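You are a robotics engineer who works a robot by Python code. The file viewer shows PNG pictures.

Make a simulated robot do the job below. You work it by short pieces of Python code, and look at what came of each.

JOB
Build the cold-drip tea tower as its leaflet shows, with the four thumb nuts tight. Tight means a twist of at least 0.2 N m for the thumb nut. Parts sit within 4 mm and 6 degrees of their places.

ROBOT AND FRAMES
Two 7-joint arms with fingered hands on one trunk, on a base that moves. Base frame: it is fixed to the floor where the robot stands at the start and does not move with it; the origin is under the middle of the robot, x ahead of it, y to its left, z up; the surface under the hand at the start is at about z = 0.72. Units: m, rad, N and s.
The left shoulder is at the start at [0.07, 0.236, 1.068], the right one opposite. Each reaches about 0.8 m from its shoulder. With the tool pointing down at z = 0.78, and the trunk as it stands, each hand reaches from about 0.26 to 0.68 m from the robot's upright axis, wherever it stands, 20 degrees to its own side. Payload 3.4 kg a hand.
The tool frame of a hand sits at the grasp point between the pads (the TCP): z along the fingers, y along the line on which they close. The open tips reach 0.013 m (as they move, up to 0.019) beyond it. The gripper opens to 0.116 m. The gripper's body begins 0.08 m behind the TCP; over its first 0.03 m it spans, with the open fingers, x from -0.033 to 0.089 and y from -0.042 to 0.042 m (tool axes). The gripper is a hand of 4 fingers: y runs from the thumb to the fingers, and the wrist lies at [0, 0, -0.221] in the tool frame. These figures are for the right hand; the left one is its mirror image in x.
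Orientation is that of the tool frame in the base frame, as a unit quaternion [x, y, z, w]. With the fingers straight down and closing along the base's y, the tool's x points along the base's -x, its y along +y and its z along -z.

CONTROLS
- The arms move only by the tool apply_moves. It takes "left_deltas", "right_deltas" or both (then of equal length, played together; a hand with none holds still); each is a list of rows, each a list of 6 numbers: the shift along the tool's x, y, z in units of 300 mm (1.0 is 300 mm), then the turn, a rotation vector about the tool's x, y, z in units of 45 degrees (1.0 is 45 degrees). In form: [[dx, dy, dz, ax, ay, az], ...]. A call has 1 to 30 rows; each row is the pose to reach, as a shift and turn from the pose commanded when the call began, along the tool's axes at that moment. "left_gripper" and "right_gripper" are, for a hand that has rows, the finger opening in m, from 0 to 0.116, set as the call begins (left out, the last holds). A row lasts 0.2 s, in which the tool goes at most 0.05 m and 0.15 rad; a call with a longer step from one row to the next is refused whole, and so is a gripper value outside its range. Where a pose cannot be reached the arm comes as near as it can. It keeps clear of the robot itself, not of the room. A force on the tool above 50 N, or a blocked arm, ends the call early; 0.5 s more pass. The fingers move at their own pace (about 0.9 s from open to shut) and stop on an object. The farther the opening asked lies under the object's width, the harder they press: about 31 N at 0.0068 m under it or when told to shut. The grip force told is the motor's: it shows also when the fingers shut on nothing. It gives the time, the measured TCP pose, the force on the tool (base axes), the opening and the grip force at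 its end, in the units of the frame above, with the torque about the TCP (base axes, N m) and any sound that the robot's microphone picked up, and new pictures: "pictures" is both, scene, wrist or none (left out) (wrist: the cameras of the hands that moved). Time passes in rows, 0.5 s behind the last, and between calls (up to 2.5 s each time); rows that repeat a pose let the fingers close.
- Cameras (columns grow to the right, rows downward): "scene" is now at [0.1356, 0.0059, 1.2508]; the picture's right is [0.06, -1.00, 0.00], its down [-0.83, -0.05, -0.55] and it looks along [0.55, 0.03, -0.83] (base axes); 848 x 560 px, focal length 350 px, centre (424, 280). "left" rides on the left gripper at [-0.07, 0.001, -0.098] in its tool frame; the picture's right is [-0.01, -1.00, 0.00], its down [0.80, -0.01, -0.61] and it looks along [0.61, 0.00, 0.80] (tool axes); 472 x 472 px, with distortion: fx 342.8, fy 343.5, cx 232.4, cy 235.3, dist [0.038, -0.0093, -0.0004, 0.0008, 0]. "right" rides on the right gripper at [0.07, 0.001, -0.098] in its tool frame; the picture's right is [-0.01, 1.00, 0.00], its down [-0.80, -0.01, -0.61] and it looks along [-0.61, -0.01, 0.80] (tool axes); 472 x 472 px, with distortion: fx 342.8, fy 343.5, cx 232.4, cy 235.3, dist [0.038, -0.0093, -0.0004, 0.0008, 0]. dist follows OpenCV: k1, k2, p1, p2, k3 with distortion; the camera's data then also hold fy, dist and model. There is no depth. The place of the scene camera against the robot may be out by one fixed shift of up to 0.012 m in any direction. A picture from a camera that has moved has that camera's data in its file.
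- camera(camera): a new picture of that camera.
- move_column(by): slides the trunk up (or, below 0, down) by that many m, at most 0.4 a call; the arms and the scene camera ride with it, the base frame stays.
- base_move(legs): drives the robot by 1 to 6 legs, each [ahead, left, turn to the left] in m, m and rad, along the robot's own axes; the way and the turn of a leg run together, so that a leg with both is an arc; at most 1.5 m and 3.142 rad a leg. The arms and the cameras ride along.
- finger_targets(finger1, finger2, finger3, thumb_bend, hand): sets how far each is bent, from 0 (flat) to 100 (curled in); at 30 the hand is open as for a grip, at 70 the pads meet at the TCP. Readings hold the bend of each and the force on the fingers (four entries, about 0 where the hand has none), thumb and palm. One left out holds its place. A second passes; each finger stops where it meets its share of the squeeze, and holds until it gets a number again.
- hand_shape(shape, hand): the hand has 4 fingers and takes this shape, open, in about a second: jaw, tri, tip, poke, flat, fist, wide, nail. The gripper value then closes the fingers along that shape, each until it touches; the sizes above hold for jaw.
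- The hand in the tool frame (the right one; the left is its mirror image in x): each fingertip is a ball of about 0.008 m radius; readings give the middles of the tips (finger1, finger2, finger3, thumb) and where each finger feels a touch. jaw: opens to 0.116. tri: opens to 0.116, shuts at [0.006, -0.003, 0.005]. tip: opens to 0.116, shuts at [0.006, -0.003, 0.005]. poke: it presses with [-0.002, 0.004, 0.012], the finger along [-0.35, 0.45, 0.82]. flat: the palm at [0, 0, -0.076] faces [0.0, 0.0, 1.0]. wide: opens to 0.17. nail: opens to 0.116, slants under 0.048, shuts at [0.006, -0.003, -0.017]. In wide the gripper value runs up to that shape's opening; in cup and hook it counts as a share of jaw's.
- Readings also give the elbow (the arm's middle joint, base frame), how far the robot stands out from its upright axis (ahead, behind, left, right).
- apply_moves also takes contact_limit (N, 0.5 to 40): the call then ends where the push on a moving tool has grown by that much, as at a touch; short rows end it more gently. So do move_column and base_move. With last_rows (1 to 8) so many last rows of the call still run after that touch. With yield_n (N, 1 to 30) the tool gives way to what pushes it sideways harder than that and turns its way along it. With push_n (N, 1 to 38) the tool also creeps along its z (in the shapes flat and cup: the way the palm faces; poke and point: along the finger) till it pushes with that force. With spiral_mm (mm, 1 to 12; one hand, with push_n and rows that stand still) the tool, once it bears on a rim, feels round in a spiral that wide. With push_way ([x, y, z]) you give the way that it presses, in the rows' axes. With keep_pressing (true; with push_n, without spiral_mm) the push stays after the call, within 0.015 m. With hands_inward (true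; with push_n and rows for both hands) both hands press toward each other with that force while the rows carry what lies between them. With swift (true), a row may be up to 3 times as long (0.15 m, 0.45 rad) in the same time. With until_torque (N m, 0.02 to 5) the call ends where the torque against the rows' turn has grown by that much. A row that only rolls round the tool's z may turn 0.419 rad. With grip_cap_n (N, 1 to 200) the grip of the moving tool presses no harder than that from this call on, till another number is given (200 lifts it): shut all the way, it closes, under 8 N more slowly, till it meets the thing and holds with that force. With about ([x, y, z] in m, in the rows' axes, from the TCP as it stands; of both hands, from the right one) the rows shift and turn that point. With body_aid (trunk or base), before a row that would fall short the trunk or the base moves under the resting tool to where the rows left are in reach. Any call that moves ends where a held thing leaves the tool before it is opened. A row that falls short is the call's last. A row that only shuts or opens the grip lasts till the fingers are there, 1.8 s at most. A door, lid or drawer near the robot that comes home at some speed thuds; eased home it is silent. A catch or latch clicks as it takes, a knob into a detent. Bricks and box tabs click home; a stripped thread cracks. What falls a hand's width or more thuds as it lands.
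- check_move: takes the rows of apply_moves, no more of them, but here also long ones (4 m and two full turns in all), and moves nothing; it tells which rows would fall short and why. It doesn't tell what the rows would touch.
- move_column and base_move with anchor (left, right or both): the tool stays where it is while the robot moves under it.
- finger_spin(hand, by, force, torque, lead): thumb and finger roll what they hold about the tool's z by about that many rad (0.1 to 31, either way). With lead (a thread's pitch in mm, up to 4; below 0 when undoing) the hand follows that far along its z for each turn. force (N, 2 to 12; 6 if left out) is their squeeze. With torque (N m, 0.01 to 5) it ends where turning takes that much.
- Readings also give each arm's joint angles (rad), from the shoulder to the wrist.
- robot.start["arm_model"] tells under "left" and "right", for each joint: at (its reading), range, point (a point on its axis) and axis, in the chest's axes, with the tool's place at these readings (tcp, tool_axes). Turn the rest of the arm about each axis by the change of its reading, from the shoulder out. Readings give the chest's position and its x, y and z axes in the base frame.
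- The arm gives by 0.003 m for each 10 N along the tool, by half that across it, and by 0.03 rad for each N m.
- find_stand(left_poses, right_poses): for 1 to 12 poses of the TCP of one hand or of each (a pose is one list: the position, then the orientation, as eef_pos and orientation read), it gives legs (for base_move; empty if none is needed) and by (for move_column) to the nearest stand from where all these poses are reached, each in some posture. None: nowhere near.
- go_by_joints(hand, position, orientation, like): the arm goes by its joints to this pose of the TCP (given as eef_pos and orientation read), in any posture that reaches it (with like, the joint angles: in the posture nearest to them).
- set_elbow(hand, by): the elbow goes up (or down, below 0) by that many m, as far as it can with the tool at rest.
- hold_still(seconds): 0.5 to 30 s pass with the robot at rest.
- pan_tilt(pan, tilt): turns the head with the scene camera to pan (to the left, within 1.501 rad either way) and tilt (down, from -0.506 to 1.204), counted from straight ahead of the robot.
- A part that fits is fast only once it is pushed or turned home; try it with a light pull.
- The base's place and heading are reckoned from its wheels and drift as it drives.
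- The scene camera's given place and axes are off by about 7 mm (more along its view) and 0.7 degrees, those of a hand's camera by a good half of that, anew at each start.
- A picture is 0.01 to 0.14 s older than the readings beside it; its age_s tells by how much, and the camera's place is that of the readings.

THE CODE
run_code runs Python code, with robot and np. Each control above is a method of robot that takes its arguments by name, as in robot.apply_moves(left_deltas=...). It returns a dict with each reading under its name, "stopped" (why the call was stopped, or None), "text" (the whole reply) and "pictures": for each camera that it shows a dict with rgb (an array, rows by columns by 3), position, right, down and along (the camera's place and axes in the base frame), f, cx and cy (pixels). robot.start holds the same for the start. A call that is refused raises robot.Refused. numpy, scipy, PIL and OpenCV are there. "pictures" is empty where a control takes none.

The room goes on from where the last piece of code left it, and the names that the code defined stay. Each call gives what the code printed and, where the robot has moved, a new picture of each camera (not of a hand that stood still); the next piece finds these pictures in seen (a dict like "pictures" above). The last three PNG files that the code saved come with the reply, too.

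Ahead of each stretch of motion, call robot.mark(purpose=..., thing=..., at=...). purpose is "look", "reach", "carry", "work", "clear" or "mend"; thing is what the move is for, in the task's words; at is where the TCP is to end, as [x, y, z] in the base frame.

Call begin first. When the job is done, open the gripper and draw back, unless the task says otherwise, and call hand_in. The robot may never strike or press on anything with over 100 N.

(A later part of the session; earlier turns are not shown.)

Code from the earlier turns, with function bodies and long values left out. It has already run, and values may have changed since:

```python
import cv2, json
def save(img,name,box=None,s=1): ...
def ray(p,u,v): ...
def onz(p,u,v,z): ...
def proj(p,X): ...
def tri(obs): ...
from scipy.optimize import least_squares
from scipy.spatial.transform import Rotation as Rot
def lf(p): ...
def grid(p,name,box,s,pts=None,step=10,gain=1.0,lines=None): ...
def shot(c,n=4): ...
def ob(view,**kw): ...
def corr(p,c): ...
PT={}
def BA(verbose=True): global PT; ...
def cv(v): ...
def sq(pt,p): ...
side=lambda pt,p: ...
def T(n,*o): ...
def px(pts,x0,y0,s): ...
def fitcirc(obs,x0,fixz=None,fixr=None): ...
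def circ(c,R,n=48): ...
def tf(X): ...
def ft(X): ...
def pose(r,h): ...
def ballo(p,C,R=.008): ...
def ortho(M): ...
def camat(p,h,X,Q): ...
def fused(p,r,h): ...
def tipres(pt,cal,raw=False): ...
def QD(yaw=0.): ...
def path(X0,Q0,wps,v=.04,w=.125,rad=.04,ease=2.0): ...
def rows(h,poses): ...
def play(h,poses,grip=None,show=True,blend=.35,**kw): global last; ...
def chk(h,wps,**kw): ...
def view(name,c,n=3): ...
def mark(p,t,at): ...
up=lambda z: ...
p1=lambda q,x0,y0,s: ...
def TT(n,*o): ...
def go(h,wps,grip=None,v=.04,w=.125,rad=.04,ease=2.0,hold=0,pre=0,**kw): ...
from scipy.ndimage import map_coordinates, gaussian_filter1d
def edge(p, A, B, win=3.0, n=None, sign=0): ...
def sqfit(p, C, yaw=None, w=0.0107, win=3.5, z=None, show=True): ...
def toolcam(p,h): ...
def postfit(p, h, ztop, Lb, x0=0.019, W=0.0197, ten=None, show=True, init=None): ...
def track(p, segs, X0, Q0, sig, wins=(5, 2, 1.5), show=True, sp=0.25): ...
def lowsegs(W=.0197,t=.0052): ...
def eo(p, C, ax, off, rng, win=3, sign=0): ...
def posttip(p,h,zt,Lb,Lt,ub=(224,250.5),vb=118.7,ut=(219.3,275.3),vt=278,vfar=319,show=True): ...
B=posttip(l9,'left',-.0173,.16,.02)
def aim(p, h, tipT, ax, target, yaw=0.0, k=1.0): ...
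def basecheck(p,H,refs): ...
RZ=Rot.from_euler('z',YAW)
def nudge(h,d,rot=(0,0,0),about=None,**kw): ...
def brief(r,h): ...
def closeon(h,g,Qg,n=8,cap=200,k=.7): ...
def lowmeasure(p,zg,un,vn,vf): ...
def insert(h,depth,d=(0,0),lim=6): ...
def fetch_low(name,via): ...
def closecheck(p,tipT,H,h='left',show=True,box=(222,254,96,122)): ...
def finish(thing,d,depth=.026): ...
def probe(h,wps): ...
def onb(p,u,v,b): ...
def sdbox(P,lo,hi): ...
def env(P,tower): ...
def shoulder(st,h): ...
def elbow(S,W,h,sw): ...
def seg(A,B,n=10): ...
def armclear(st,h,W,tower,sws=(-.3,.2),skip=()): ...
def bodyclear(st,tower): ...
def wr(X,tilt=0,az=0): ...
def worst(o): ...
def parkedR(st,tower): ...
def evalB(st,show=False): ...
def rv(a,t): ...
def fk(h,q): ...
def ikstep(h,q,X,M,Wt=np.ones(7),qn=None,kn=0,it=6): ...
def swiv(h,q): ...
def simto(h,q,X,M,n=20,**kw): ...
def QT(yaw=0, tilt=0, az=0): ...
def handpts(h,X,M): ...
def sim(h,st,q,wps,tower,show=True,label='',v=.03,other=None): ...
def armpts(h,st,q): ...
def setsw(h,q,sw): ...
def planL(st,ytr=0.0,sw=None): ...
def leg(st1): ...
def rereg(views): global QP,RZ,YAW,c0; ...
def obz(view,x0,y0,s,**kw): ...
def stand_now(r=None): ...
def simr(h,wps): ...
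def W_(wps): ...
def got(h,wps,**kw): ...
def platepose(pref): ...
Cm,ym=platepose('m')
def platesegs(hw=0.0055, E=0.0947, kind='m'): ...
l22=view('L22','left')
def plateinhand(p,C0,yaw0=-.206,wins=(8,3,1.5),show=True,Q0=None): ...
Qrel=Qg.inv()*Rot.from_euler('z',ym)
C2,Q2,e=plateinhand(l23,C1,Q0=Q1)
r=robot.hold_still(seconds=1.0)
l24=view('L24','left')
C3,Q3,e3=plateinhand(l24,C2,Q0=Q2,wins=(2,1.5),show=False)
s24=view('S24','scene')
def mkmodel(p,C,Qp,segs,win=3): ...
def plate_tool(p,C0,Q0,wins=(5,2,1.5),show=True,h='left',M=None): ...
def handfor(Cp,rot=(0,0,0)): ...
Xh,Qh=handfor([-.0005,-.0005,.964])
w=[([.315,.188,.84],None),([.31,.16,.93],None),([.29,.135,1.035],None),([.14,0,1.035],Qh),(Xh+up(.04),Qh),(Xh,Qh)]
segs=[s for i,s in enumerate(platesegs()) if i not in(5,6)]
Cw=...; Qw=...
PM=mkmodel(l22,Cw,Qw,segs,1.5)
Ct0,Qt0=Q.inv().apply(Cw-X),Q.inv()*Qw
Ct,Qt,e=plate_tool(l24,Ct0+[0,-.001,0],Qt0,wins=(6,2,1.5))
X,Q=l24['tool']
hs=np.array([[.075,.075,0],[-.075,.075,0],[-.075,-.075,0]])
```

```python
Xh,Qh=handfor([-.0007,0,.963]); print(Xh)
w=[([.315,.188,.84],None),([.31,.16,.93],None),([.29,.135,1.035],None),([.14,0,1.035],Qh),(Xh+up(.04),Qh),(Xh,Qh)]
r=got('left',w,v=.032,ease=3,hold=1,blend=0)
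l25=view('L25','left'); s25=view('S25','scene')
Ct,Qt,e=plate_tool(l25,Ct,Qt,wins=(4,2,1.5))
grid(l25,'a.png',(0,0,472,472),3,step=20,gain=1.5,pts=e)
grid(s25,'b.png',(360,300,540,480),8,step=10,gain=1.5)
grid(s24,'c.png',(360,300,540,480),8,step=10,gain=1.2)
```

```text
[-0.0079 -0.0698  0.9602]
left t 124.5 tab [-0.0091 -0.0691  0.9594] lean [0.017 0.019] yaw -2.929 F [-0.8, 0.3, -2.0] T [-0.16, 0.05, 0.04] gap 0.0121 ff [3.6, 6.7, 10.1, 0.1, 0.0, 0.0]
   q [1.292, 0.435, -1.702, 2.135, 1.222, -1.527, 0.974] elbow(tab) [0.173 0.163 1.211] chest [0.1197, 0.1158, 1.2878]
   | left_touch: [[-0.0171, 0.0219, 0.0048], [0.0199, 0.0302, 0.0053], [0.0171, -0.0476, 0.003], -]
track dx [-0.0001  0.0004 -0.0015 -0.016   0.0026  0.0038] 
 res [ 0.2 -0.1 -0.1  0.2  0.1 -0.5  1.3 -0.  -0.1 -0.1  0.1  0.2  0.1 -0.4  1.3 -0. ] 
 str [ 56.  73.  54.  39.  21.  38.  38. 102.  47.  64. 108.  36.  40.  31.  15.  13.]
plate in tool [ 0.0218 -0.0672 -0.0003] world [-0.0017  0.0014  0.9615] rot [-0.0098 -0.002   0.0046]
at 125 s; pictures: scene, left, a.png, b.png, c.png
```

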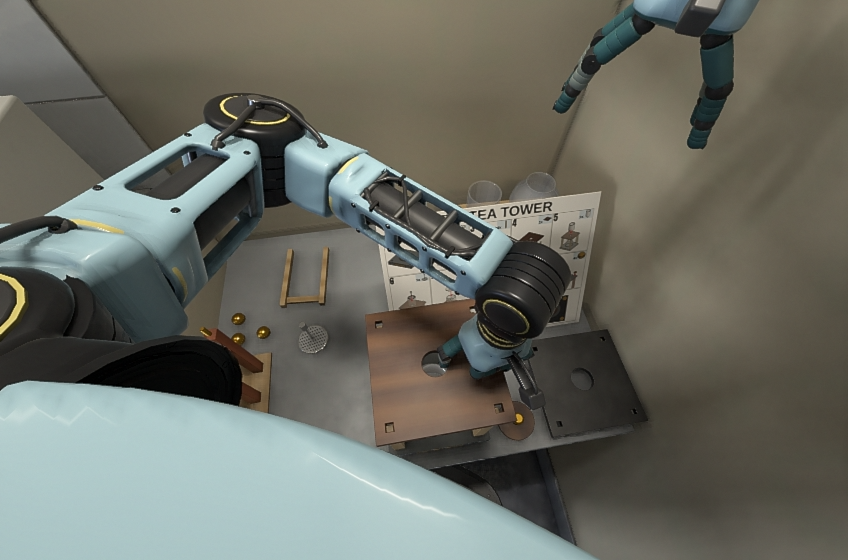

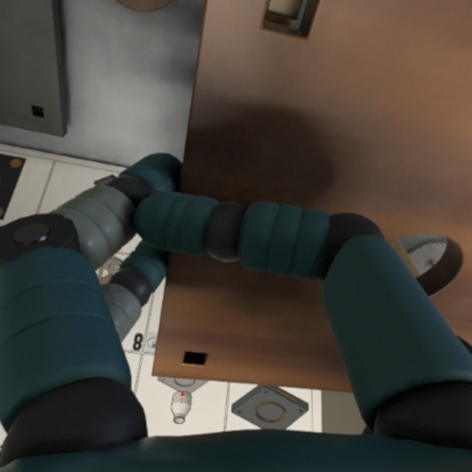

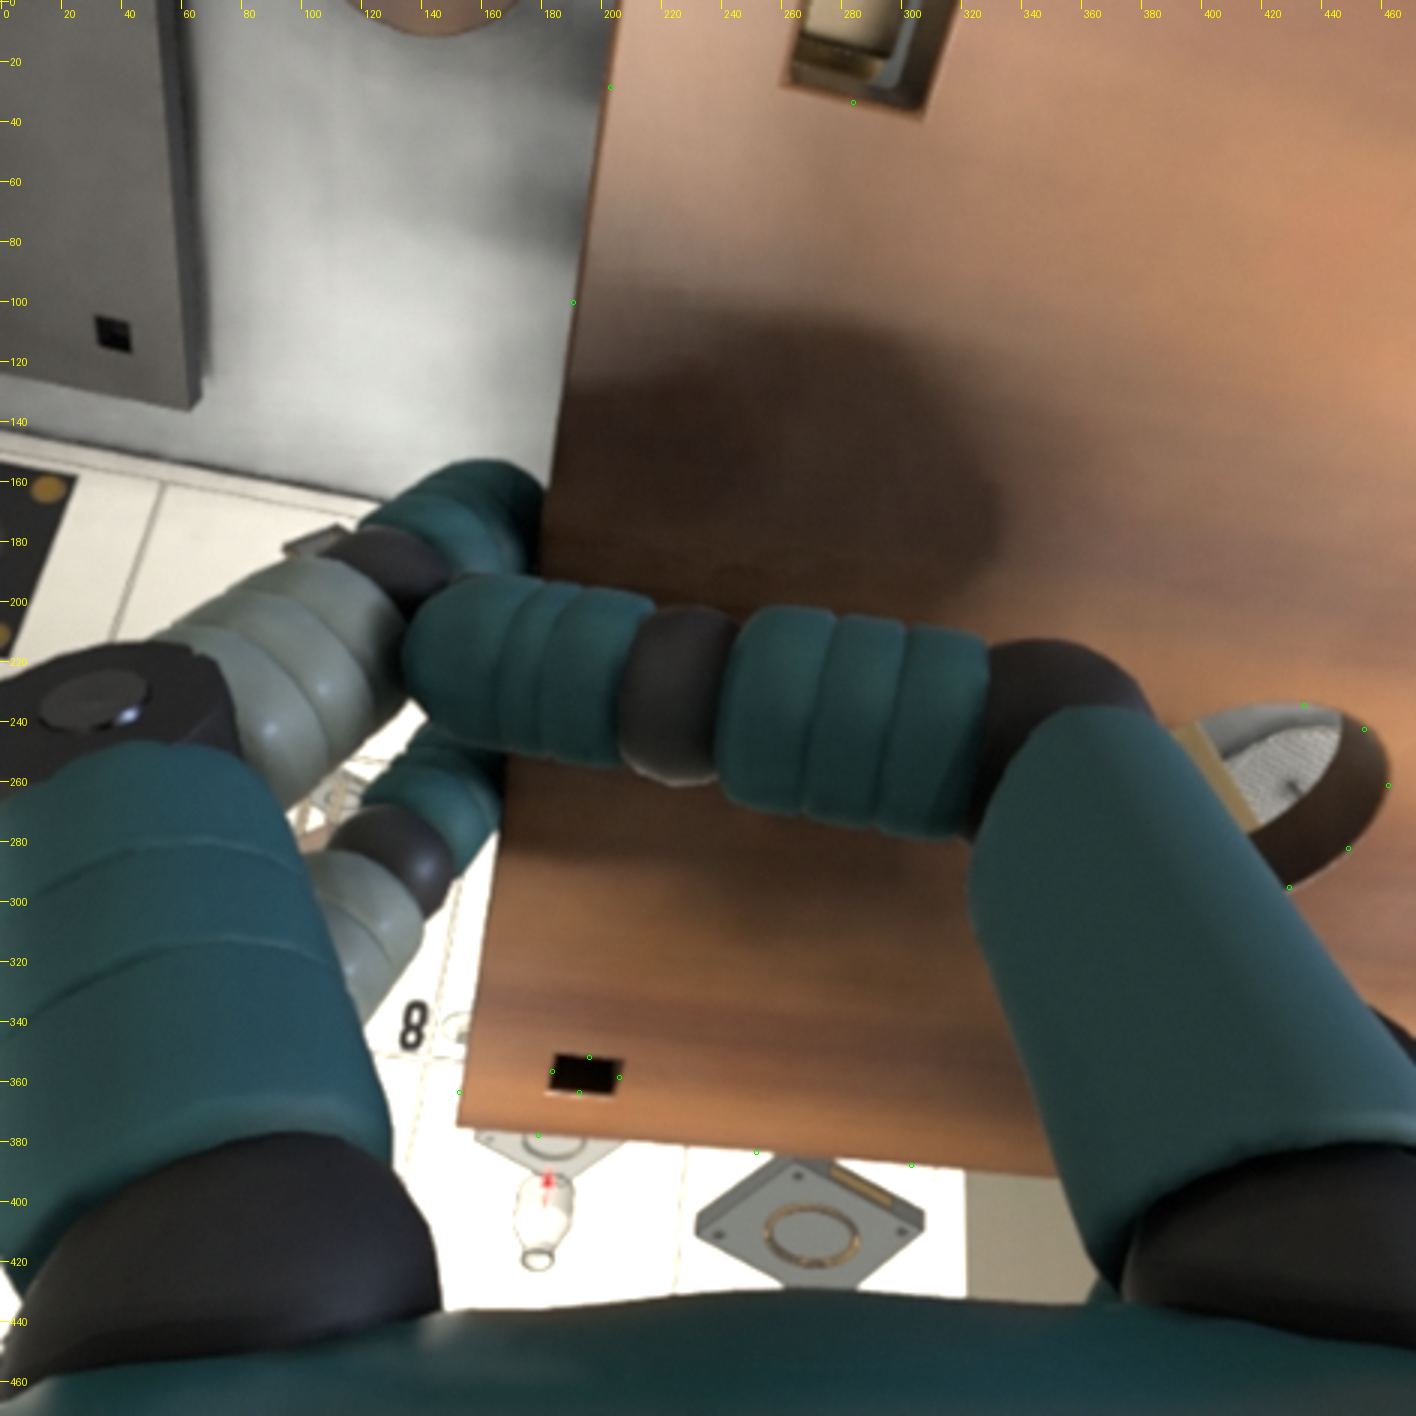

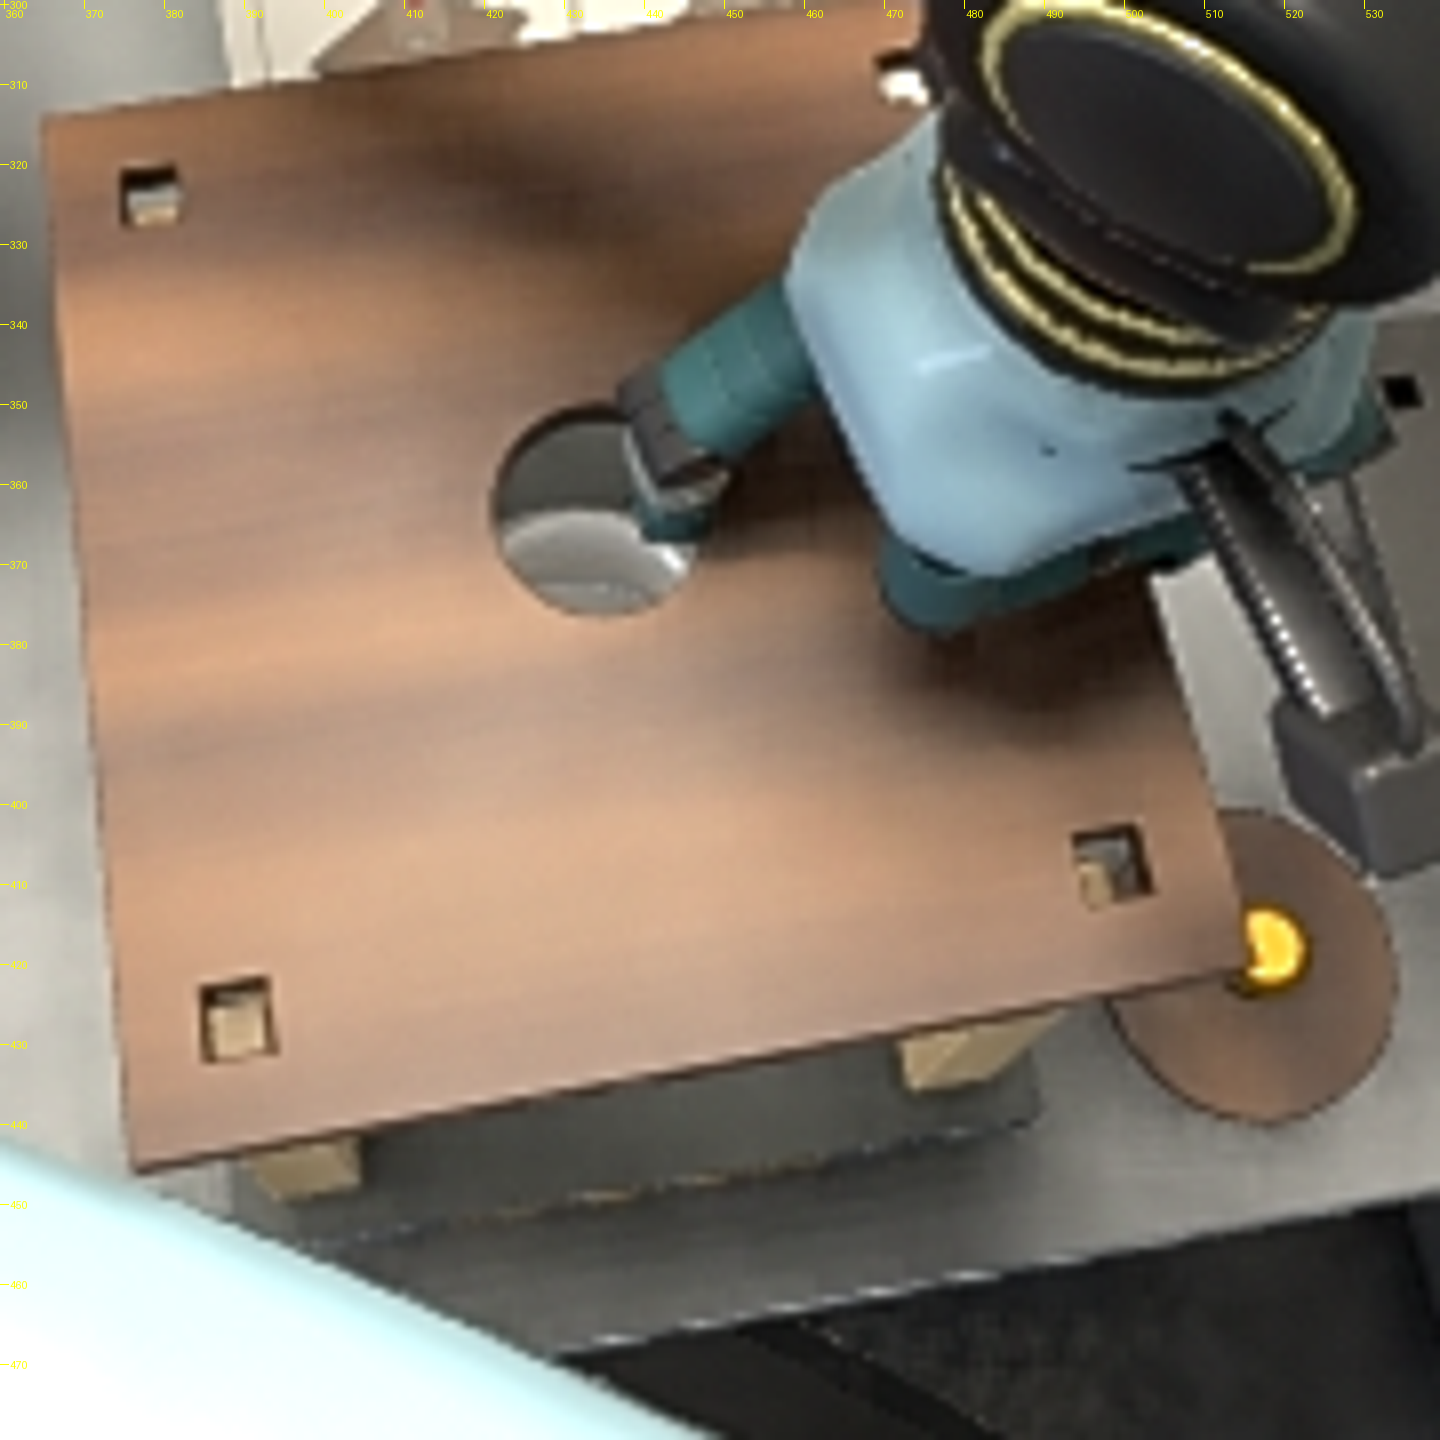

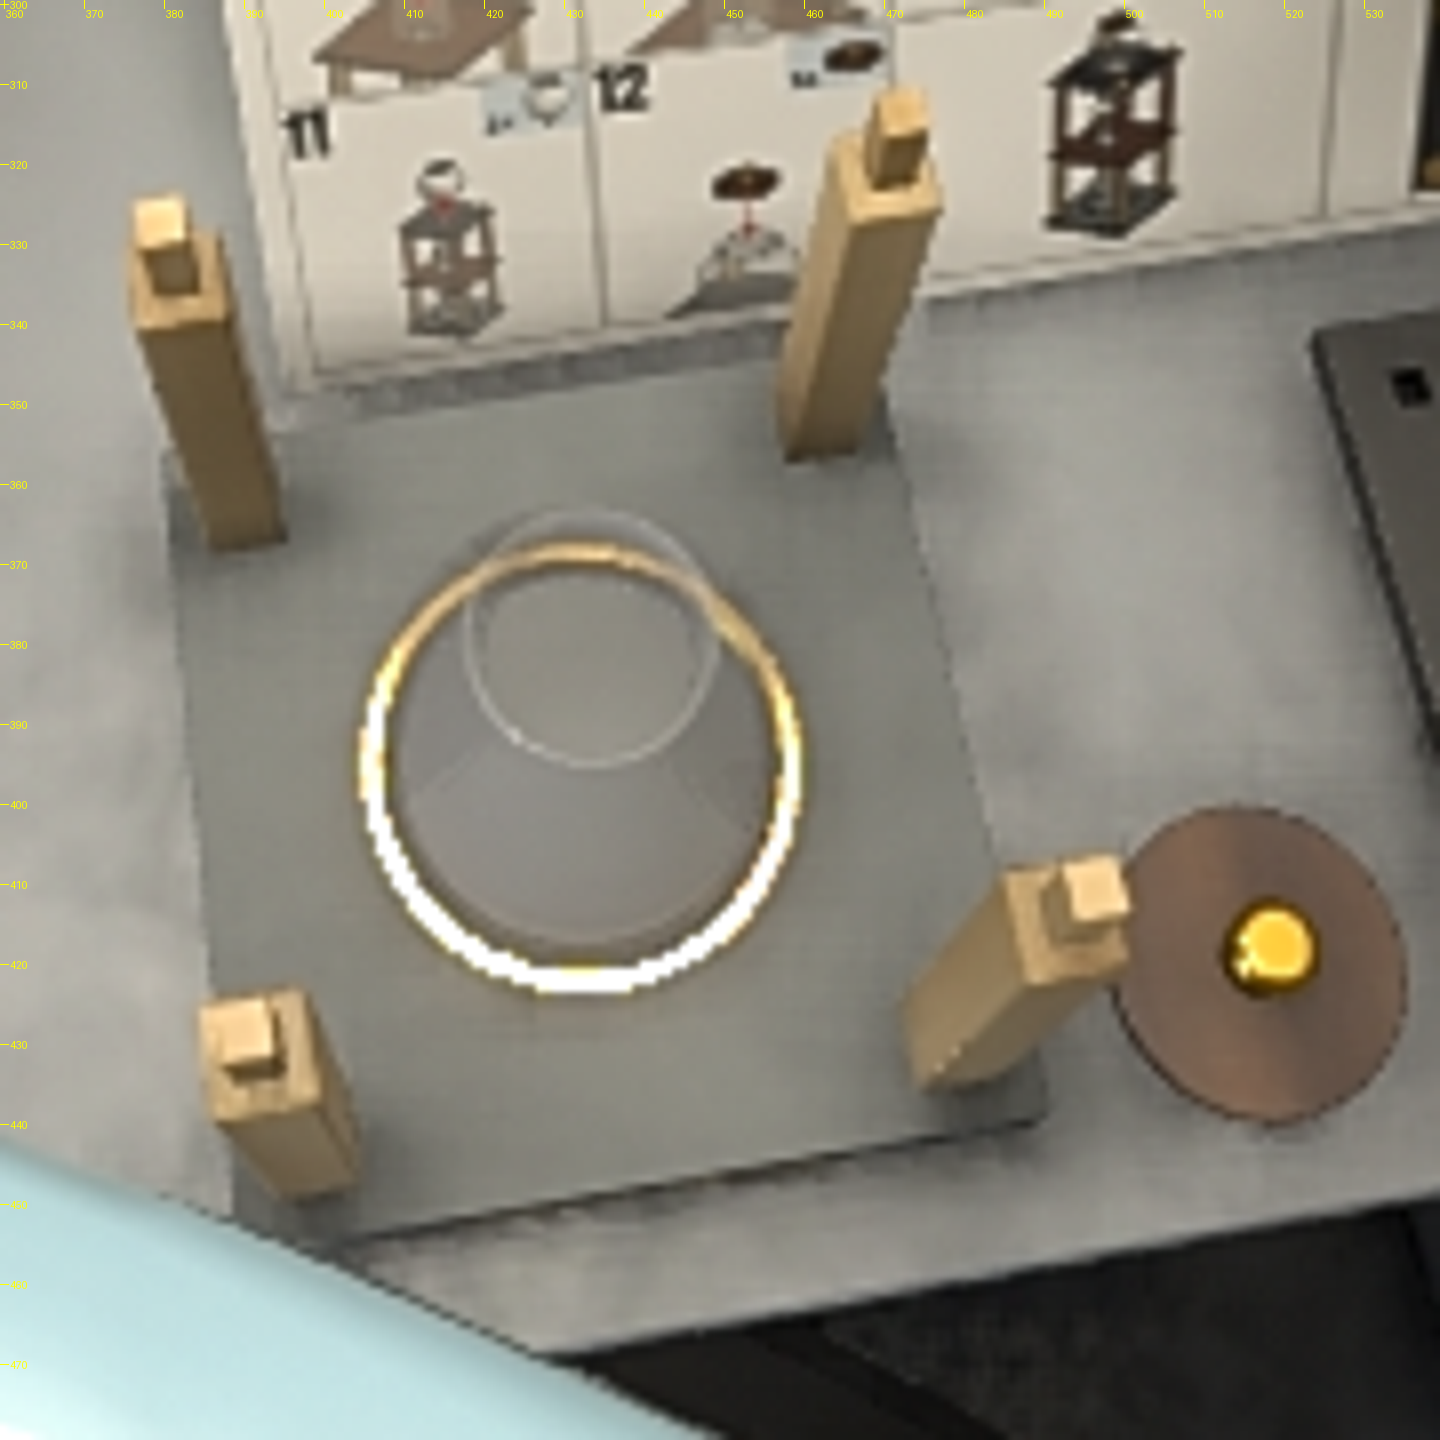

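```python
ZT=.9385
TEN={}
for k,uv in dict(FL=(160,222),FR=(901,113),NR=(1093,889),NL=(244,1030)).items():
    TEN[k]=sqfit(s24,onz(s24,*p1(uv,360,300,8),ZT),w=.0102,win=1.8)
def patchshift(pa,pb,X,R=9):
    # where point X of view pa shows in view pb, by matching a patch
    ua=proj(pa,X)[0]; ub=proj(pb,X)[0]; g=np.mgrid[-R:R+1,-R:R+1]
    A=np.stack([map_coordinates(pa['rgb'][...,c].astype(float),[ua[1]+g[0],ua[0]+g[1]],order=3) for c in range(3)])
    ims=[pb['rgb'][int(ub[1])-R-12:int(ub[1])+R+13,int(ub[0])-R-12:int(ub[0])+R+13,c].astype(float) for c in range(3)]; o=ub-np.floor(ub)+R+12
    def res(d):
        B=np.stack([map_coordinates(im,[o[1]+d[1]+g[0],o[0]+d[0]+g[1]],order=3,mode='nearest') for im in ims]); return ((A-A.mean())/A.std()-(B-B.mean())/B.std()).ravel()
    s=least_squares(res,[0.01,0.01],diff_step=None); return ub+s.x,np.sqrt((s.fun**2).mean())
def alignview(pa,pb,Xs,R=8,thr=.55):
    m=[(X,)+patchshift(pa,pb,X,R) for X in Xs]; m=[z for z in m if z[2]<thr]; sg=np.array([.0007]*3+[.002]*3)
    s=least_squares(lambda c:np.concatenate([((proj(corr(pb,c),[z[0] for z in m])-[z[1] for z in m])/.12).ravel(),c/sg]),np.zeros(6),x_scale=1e-3,loss='soft_l1')
    print('align',len(m),s.x,(s.fun[:-6]*.12).round(2)); return corr(pb,s.x)
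STAT=[PT[k] for k in('tFR','tNR','tNL','n1','n2','u4','lfTR','glb','fs')]+[ft([-.0857,.075,.748]),ft([-.0857,-.075,.748])]
def holes_vs_tenons(sv,lv,Ct,Qt,keys=('FL','NL','NR')):
    sa=alignview(s24,sv,STAT); X,Q=lv['tool']; out={}
    for k in keys:
        hp=np.array([.075 if k[0]=='F' else -.075,.075 if k[1]=='L' else -.075,0]); Hh=X+Q.apply(Ct+Qt.apply(hp))
        Hs=sqfit(sa,Hh,w=.011,win=1.8,show=False); nrm=(Q*Qt).apply([0,0,1]); Hb=Hs-nrm*.012
        out[k]=RZ.inv().apply(TEN[k]-Hb); print(k,'tenon - hole bottom (mm)',(out[k]*1e3).round(2),' head-hand',(RZ.inv().apply(Hs-Hh)*1e3).round(1))
    return out
o=holes_vs_tenons(s25,l25,Ct,Qt)
def NRlines(lv,Ct,Qt,dz=.012):
    X,Q=lv['tool']; sqp=lambda w:np.array([[1,1,0],[1,-1,0],[-1,-1,0],[-1,1,0],[1,1,0]])*w/2
    f=lambda z:proj(lv,X+Q.apply(Ct+Qt.apply(sqp(.011)+[-.075,-.075,z])))
    return [f(0),f(-dz),proj(lv,TEN['NR']+RZ.apply(sqp(.010)))]
grid(l25,'a.png',(245,0,335,55),16,step=5,gain=2.2,lines=NRlines(l25,Ct,Qt))
grid(l25,'b.png',(245,0,335,55),16,step=5,gain=2.2)
```

```text
sq [0.0749 0.0744 0.9385] w 0.00978 0.00925
sq [ 0.0753 -0.0769  0.9385] w 0.00984 0.0091
sq [-0.0762 -0.0767  0.9385] w 0.00958 0.00969
sq [-0.0758  0.0752  0.9385] w 0.00951 0.01179
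align 7 [-0.0003  0.0001  0.0001  0.      0.     -0.    ] [-0.21 -0.01  0.02  0.08  0.21  0.1   0.01 -0.03 -0.04 -0.04  0.14  0.03 -0.16 -0.12]
FL tenon - hole bottom (mm) [  2.04   0.39 -10.43]  head-hand [-0.1 -2.6  0. ]
NL tenon - hole bottom (mm) [  0.63   2.66 -10.13]  head-hand [ 0.5 -3.4  0. ]
NR tenon - hole bottom (mm) [ -0.06   0.48 -11.6 ]  head-hand [ 0.2 -3.1  0. ]
at 125 s; pictures: a.png, b.png
```

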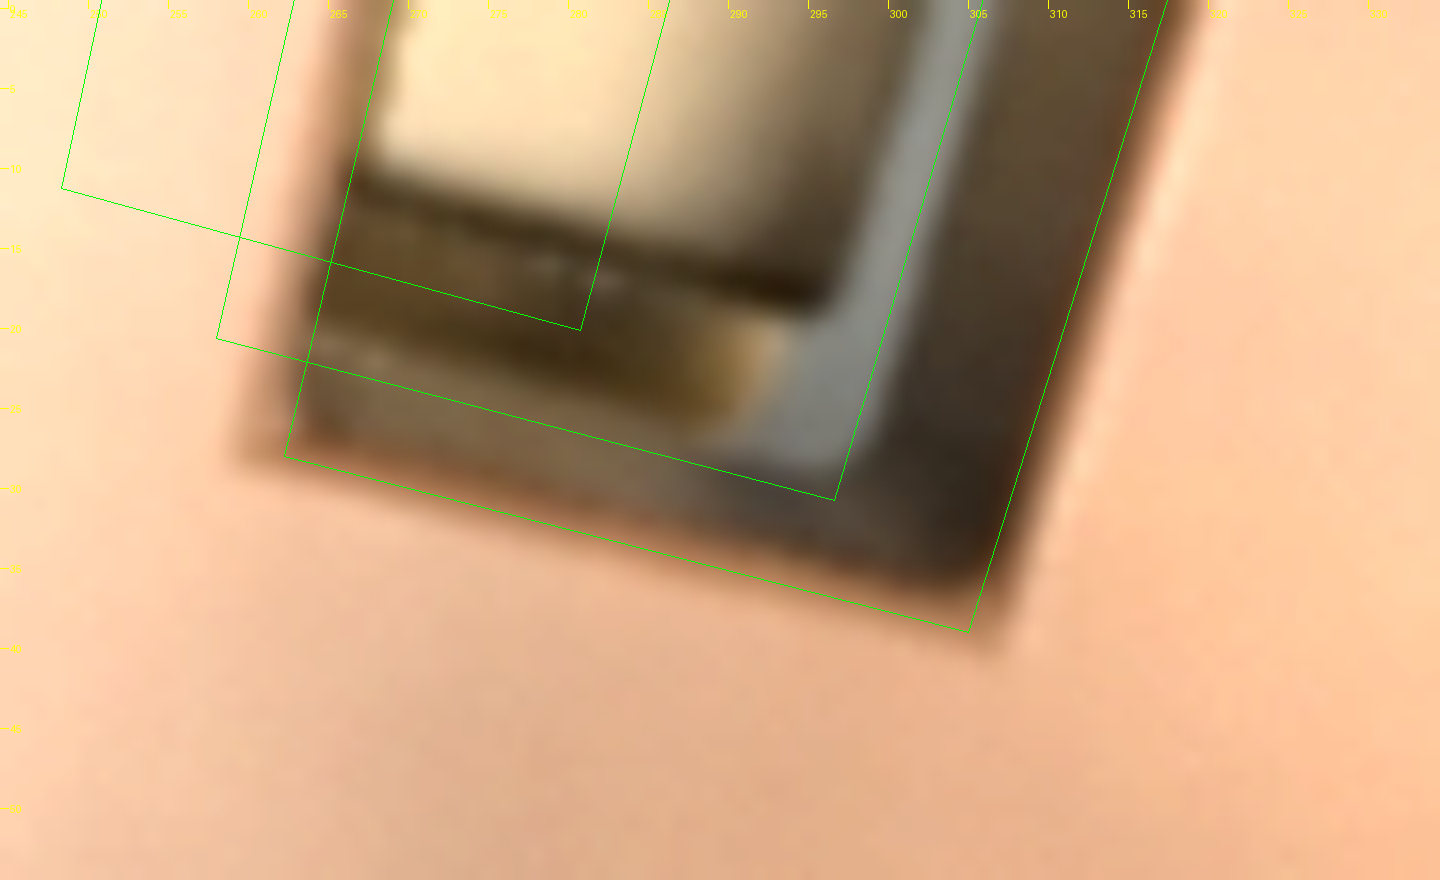

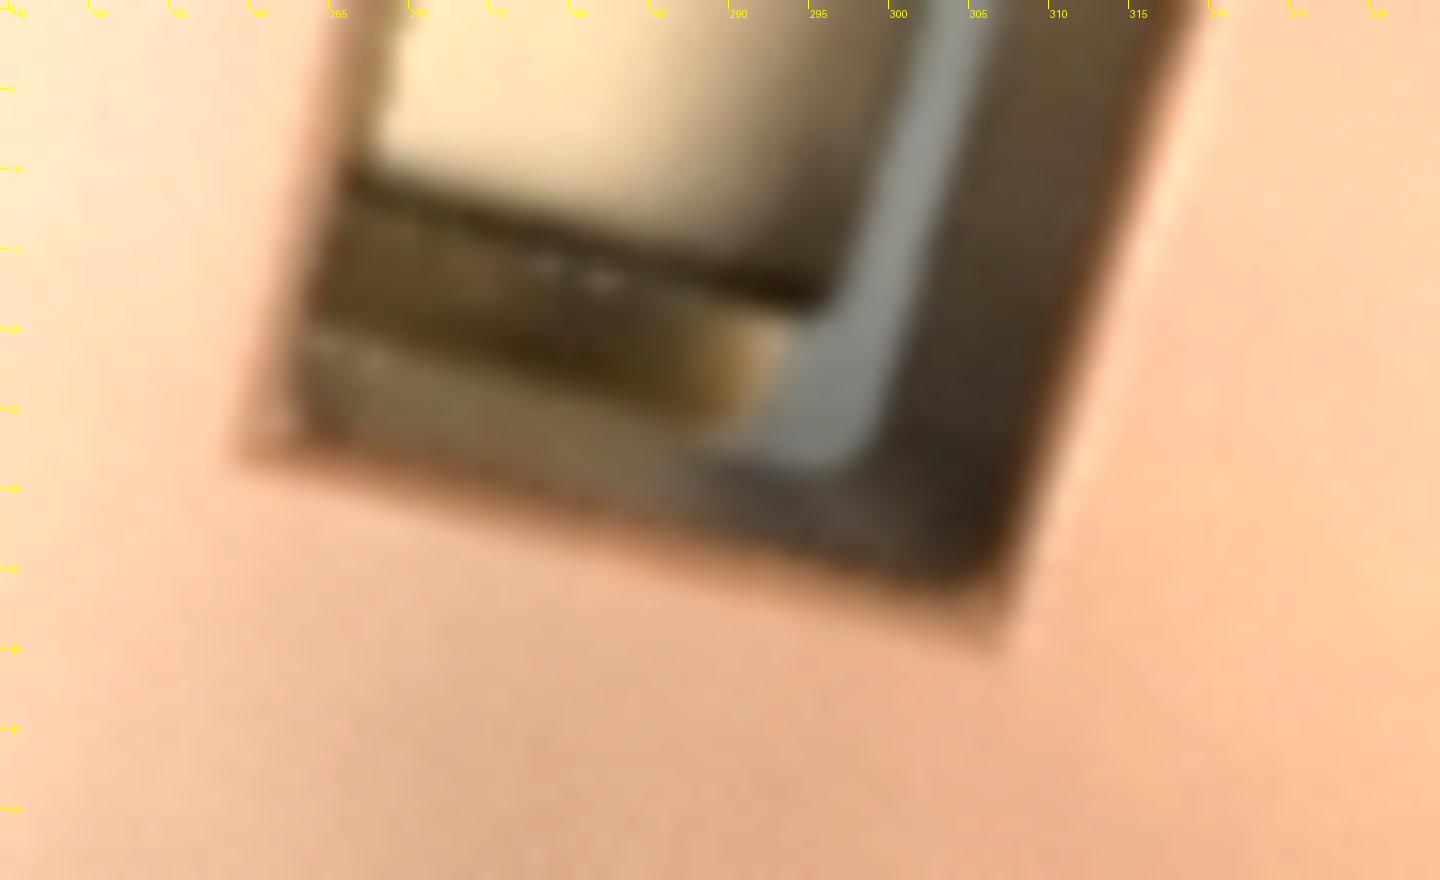

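```python
HP={'FL':[.075,.075,0],'FR':[.075,-.075,0],'NR':[-.075,-.075,0],'NL':[-.075,.075,0]}
def blob(p,uv,R=5.5,bright=True):
    # centre of a small square by point symmetry of its outline
    return uv
def fitsq(p,uvs,X0,tilt=(0,0)):
    ks=list(uvs); f=lambda x:x[:3]+(RZ*Rot.from_rotvec([tilt[0],tilt[1],x[3]])).apply([HP[k] for k in ks])
    s=least_squares(lambda x:(proj(p,f(x))-[uvs[k] for k in ks]).ravel(),[*X0,0.],x_scale=1e-3); print('square',tf(s.x[:3]),'yaw %.4f'%s.x[3],s.fun.round(2)); return s.x
uvT={k:p1(uv,360,300,8) for k,uv in dict(FL=(160,222),FR=(901,113),NR=(1093,889),NL=(244,1029)).items()}
print({k:(np.round(uvT[k],2),proj(s24,TEN[k])[0].round(2)) for k in uvT})
xT=fitsq(s24,uvT,ft([0,0,.94]))
sa=alignview(s24,s25,STAT)
uvH={k:p1(uv,360,300,8) for k,uv in dict(FL=(151,198),NR=(1113,863),NL=(238,1020),FR=(903,78)).items()}
xH=fitsq(sa,uvH,ft([0,0,.96]),(-.01,-.002))
X,Q=l25['tool']; zb=(X+Q.apply(Ct+Qt.apply([-.07,-.07,-.012])))[2]; print(zb)
print('hand cam: hole corner',tf(onz(l25,298.6,29.2,zb)),'tenon corner',tf(onz(l25,296.8,19.6,.9415)))
for k in('FL','NL','NR','FR'):
    u,v=np.round(uvT[k]).astype(int)
    if k=='FL': A=[];B=[]
    A.append(cv2.resize(s24['rgb'][v-12:v+12,u-12:u+12],None,fx=15,fy=15,interpolation=cv2.INTER_NEAREST)); B.append(cv2.resize(s25['rgb'][v-12:v+12,u-12:u+12],None,fx=15,fy=15,interpolation=cv2.INTER_NEAREST)); print(k,u-12,v-12)
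save(np.vstack([np.hstack(A),np.hstack(B)]),'a.png')
```

```text
{'FL': (array([379.5 , 327.25]), array([379.48, 327.29])), 'FR': (array([472.12, 313.62]), array([472.51, 313.47])), 'NR': (array([496.12, 410.62]), array([496.57, 410.57])), 'NL': (array([390.  , 428.12]), array([388.98, 428.45]))}
square [-0.001  -0.0009  0.9403] yaw -0.0000 [ 0.1   0.09  0.13  0.18  0.11 -0.34 -0.3   0.11]
align 7 [-0.0003  0.0001  0.0001  0.      0.     -0.    ] [-0.21 -0.01  0.02  0.08  0.21  0.1   0.01 -0.03 -0.04 -0.04  0.14  0.03 -0.16 -0.12]
square [-0.0012 -0.0018  0.9597] yaw 0.0099 [-0.23  0.03 -0.23 -0.05  0.15  0.04  0.31 -0.02]
0.9500649071130963
hand cam: hole corner [-0.0713 -0.0682  0.9501] tenon corner [-0.0726 -0.0677  0.9415]
FL 368 315
NL 378 416
NR 484 399
FR 460 302
at 125 s; pictures: a.png
```

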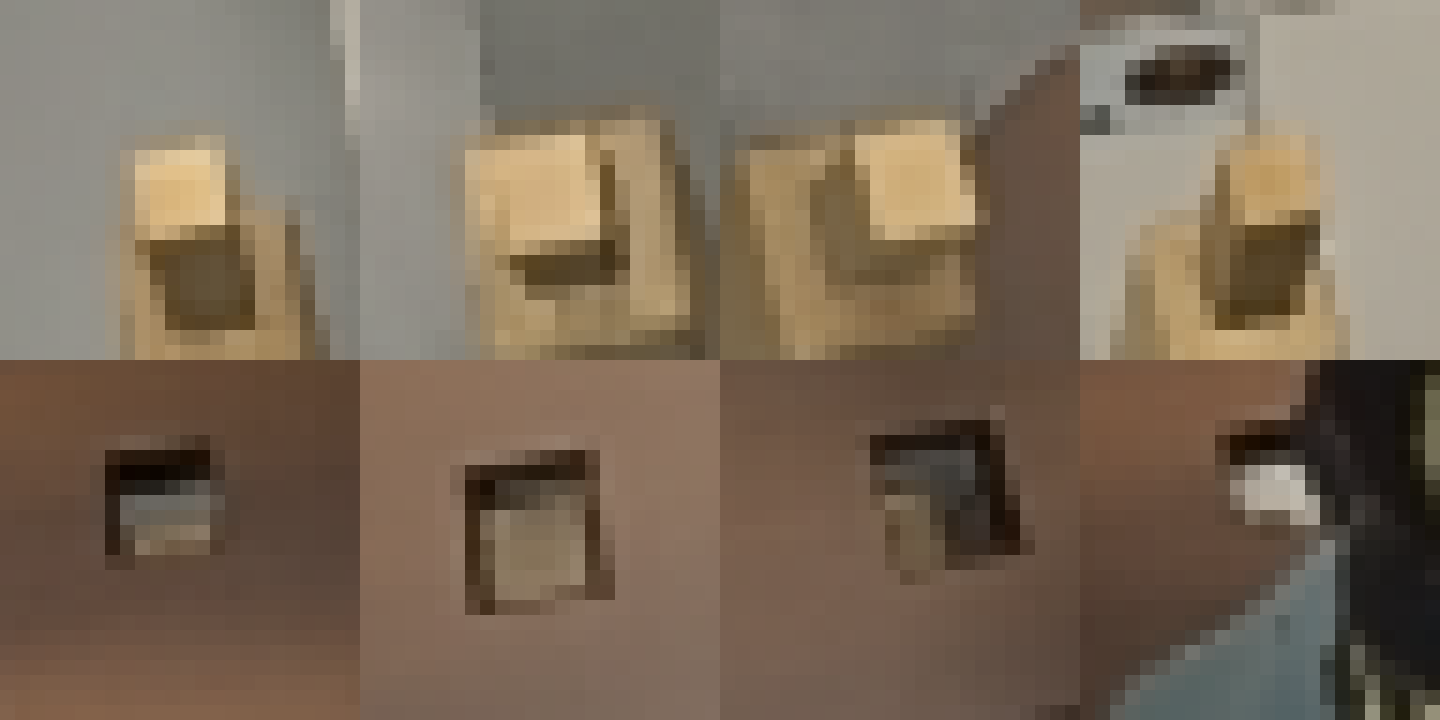

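```python
nrT=Ct+Qt.apply([-.075,-.075,-.012])
r=nudge('left',[-.0007,.001,-.0055],rot=(.010,.002,-.009),about=nrT,v=.003,hold=1)
def platecheck(tag):
    global Ct,Qt
    lv=view('LP','left'); sv=view('SP','scene')
    Ct,Qt,e=plate_tool(lv,Ct,Qt,wins=(4,2,1.5),show=False)
    sa=alignview(s24,sv,STAT); X,Q=lv['tool']; X0,Q0=l25['tool']; uv={}
    for k in('FL','NL','NR'):
        Hs=sqfit(sa,X+Q.apply(Ct+Qt.apply(HP[k]))+RZ.apply([0,-.003,0]),w=.011,win=1.8,show=False); uv[k]=proj(sa,Hs)[0]
    print({k:v.round(2) for k,v in uv.items()})
    rv_=(RZ.inv()*Q*Qt).as_rotvec(); x=fitsq(sa,uv,ft([0,0,.955]),rv_[:2])
    grid(lv,'a.png',(245,0,335,55),14,step=5,gain=2.2); grid(sv,'b.png',(365,305,515,445),9,step=10,gain=1.6)
    return lv,sv,sa
lv,sv,sa=platecheck('a')
```

```text
left t 125.3 tab [-0.0074 -0.0698  0.9553] lean [0.006 0.025] yaw -2.939 F [0.4, 0.0, -2.1] T [-0.18, 0.03, -0.03] gap 0.0121 ff [3.4, 6.7, 10.2, 0.0, 0.1, 0.1]
   q [1.283, 0.438, -1.709, 2.124, 1.22, -1.515, 0.955] elbow(tab) [0.171 0.167 1.209] chest [0.1197, 0.1158, 1.2878]
   | left_touch: [[-0.0176, 0.0222, 0.005], [0.02, 0.0296, 0.0051], [0.0172, -0.0479, 0.0033], -]
plate in tool [ 0.0217 -0.0672 -0.0002] world [-0.0007  0.0008  0.9573] rot [-0.0039  0.0084 -0.0041]
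align 7 [-0.0003  0.0001  0.0001 -0.      0.0001  0.    ] [-0.23  0.01  0.02  0.06  0.22  0.11  0.01 -0.03 -0.04 -0.04  0.13  0.02 -0.17 -0.13]
{'FL': array([377.9 , 324.37]), 'NL': array([388.17, 425.96]), 'NR': array([496.72, 409.29])}
square [-0.0011 -0.0008  0.9566] yaw -0.0066 [ 0.57 -0.04 -0.43  0.49 -0.06 -0.47]
at 125 s; pictures: scene, left, a.png, b.png
```

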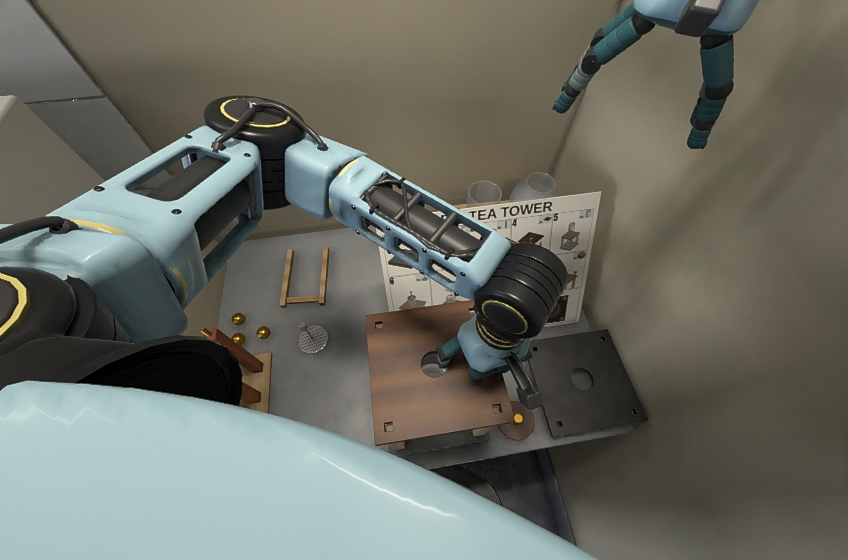

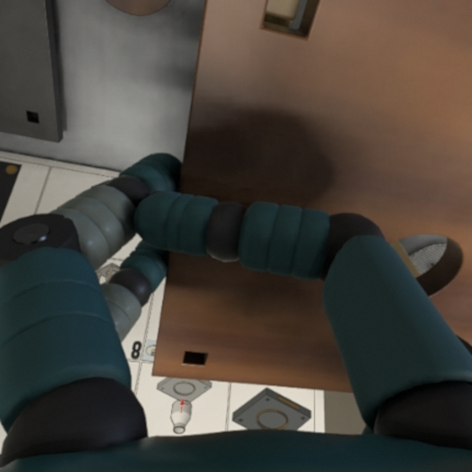

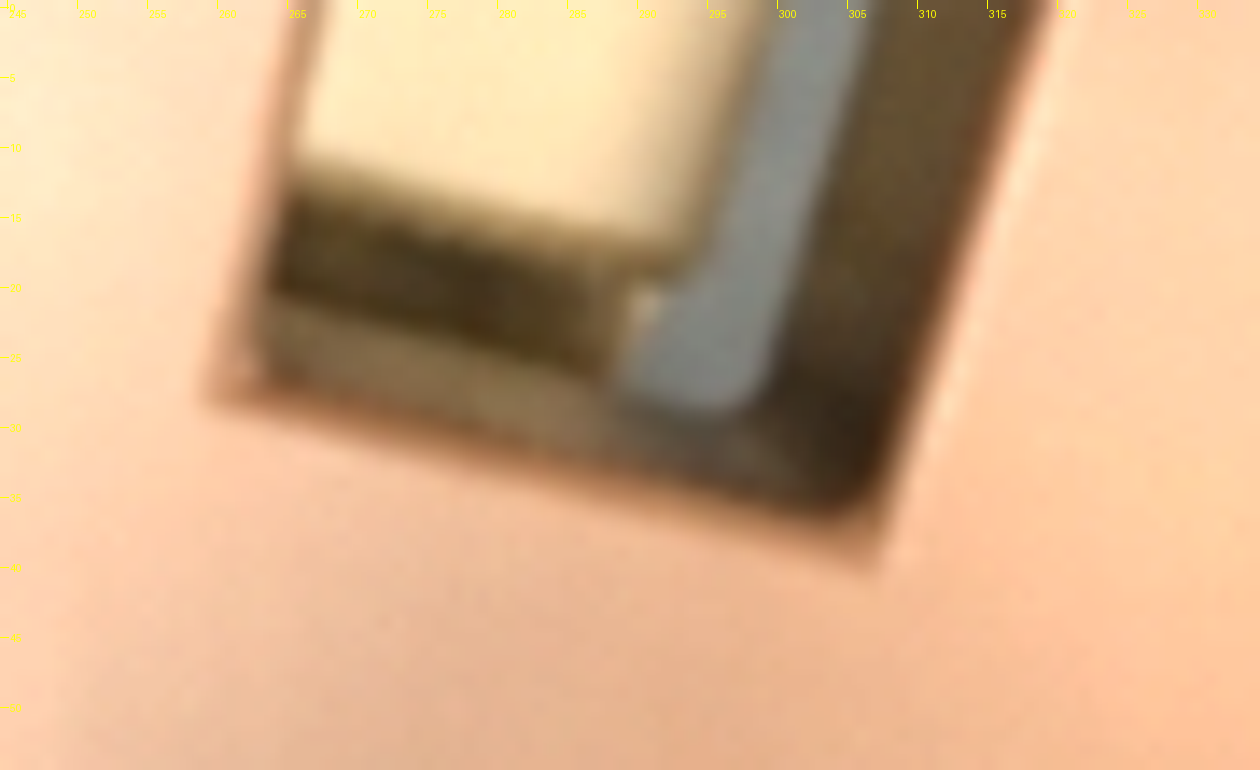

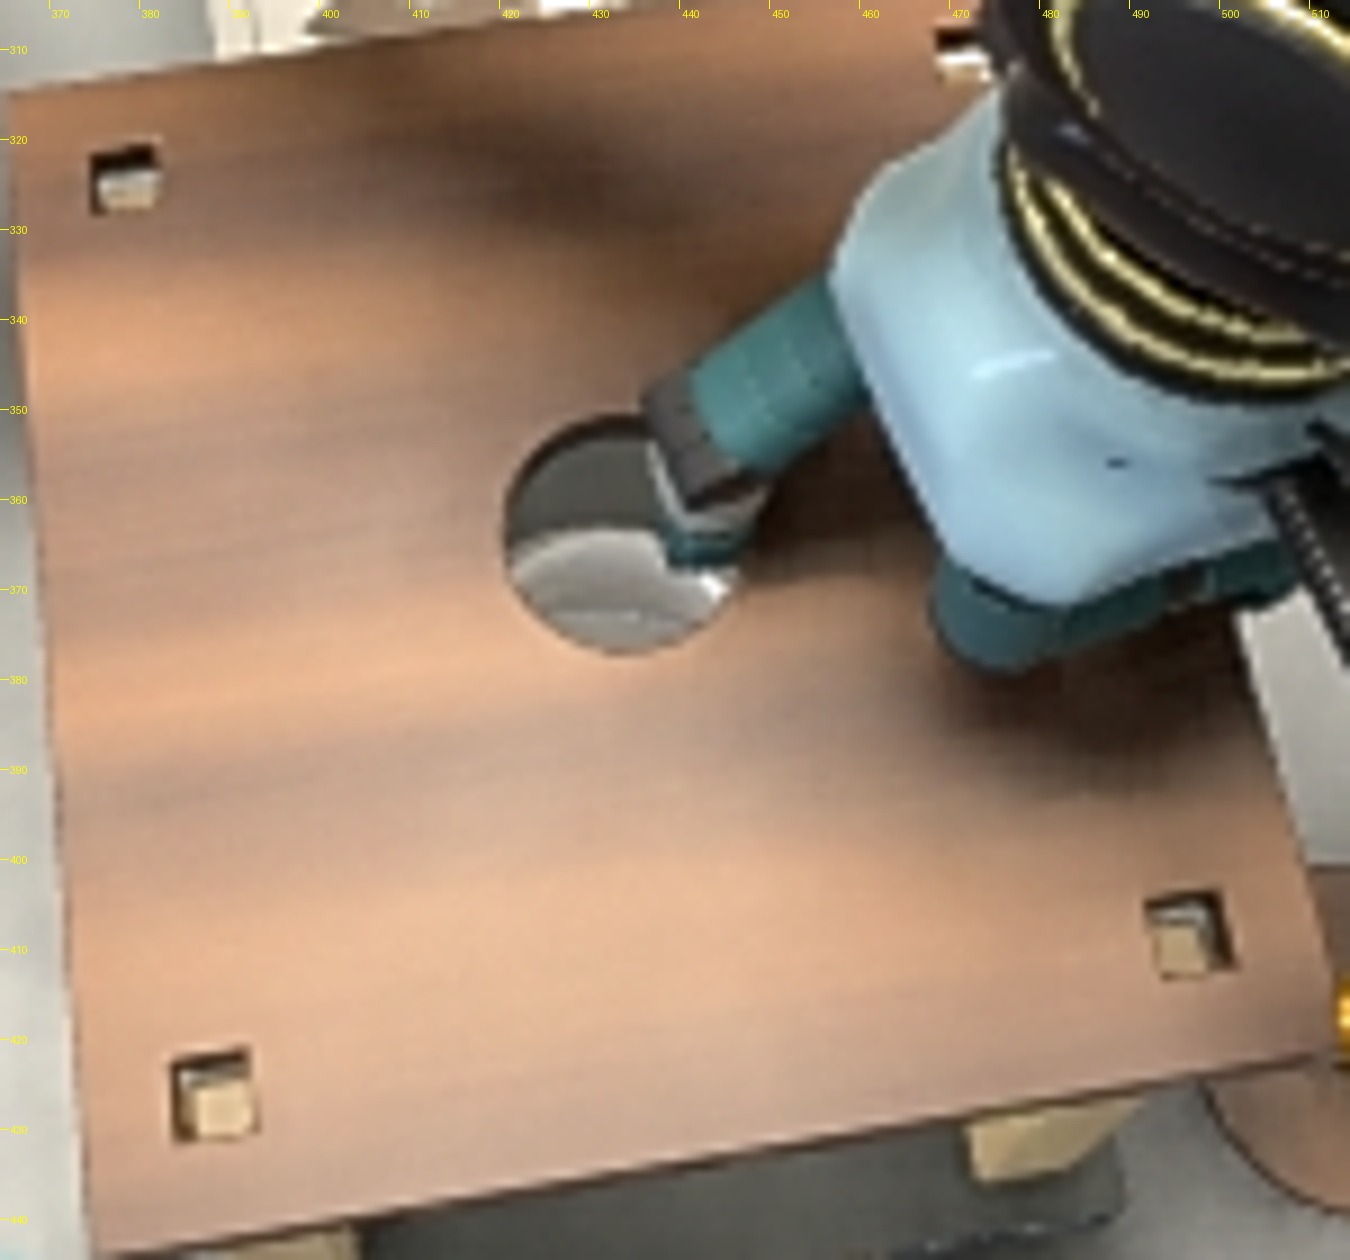

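```python
E_=.0950
HS=[((a,E_,0),(a+.025,E_,0)) for a in(-.088,-.06,-.03,0,.03,.06)]+[((-E_,b,0),(-E_,b+.025,0)) for b in(-.03,-.005,.02)]+[((E_,b,0),(E_,b+.02,0)) for b in(.07,.04,.01)]+[((a,-E_,0),(a+.015,-E_,0)) for a in(-.055,-.035)]
def headplate(sa,lv):
    X,Q=lv['tool']; C,Qq,e=track(sa,HS,X+Q.apply(Ct)+RZ.apply([0,-.002,-.001]),Q*Qt,[.003,.003,.003,.001,.001,.02],wins=(2.5,1.5),sp=.15); print('head: plate',tf(C),(RZ.inv()*Qq).as_rotvec()); return C,Qq
headplate(sa,lv); headplate(alignview(s24,s25,STAT),l25)
rv_=(RZ.inv()*lv['tool'][1]*Qt).as_rotvec()
fitsq(sa,{k:p1(v,365,305,9) for k,v in dict(FL=(125.5,180.5),NL=(214,1096),NR=(1190,935),FR=(973,60)).items()},ft([0,0,.955]),rv_[:2])
def nrcorner(lv,uvt,uvh=(298.6,29.2)):
    X,Q=lv['tool']; zb=(X+Q.apply(Ct+Qt.apply([-.07,-.07,-.012])))[2]
    print('gap',zb-.9415,'tenon-hole corner mm',1e3*(tf(onz(lv,*uvt,.9415))-tf(onz(lv,*uvh,zb))))
nrcorner(lv,(294.7,20.2))
BS=[((a,E_,0),(a+.025,E_,0)) for a in(-.03,0,.03)]+[((-E_,b,0),(-E_,b+.03,0)) for b in(-.055,-.02,.015)]+[((a,-E_,0),(a+.025,-E_,0)) for a in(-.02,.01,.04)]
C,Qq,e=track(s24,BS,ft([0,0,.748]),RZ,[.003,.003,.001,1e-4,1e-4,.02],wins=(2,1.5),sp=.15); print('base',tf(C),(RZ.inv()*Qq).as_rotvec())
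```

```text
track dx [ 0.0007  0.0005 -0.001  -0.0003  0.0008 -0.0003] 
 res [-0.1 -0.2 -0.2 -0.3  0.3  0.1  0.1  0.1  0.  -0.1 -0.2 -0.1  0.3  0.1] 
 str [ 52.  34.  32.  24.  44.  10.  87.  89.  90.  52. 102.  57.  81.  53.]
head: plate [-0.0001 -0.0007  0.9553] [-0.0042  0.0092 -0.0044]
align 7 [-0.0003  0.0001  0.0001  0.      0.     -0.    ] [-0.21 -0.01  0.02  0.08  0.21  0.1   0.01 -0.03 -0.04 -0.04  0.14  0.03 -0.16 -0.12]
track dx [ 0.0008 -0.0011 -0.0004 -0.0004  0.0008 -0.0015] 
 res [-0.1 -0.2 -0.3 -0.3  0.2  0.1  0.1  0.1  0.1 -0.2 -0.3 -0.1  0.4  0.1] 
 str [50. 38. 29. 22. 45. 10. 90. 94. 93. 53. 89. 59. 87. 59.]
head: plate [-0.0009 -0.0017  0.9601] [-0.0097 -0.0019  0.0037]
square [-0.0006 -0.0011  0.955 ] yaw -0.0036 [ 0.18  0.01 -0.04  0.06 -0.02  0.05 -0.11 -0.14]
gap 0.004664847705911801 tenon-hole corner mm [-1.3975 -0.7907 -4.6648]
track dx [-0.0011 -0.0008  0.0014 -0.     -0.      0.0009] 
 res [ 0.  -0.1 -0.1 -0.  -0.   0.  -0.   0.4 -0. ] 
 str [35. 26. 25. 78. 78. 77. 23. 17. 24.]
base [-0.0011 -0.0008  0.7494] [-0.     -0.      0.0009]
at 125 s; pictures: none, as the robot has not moved
```

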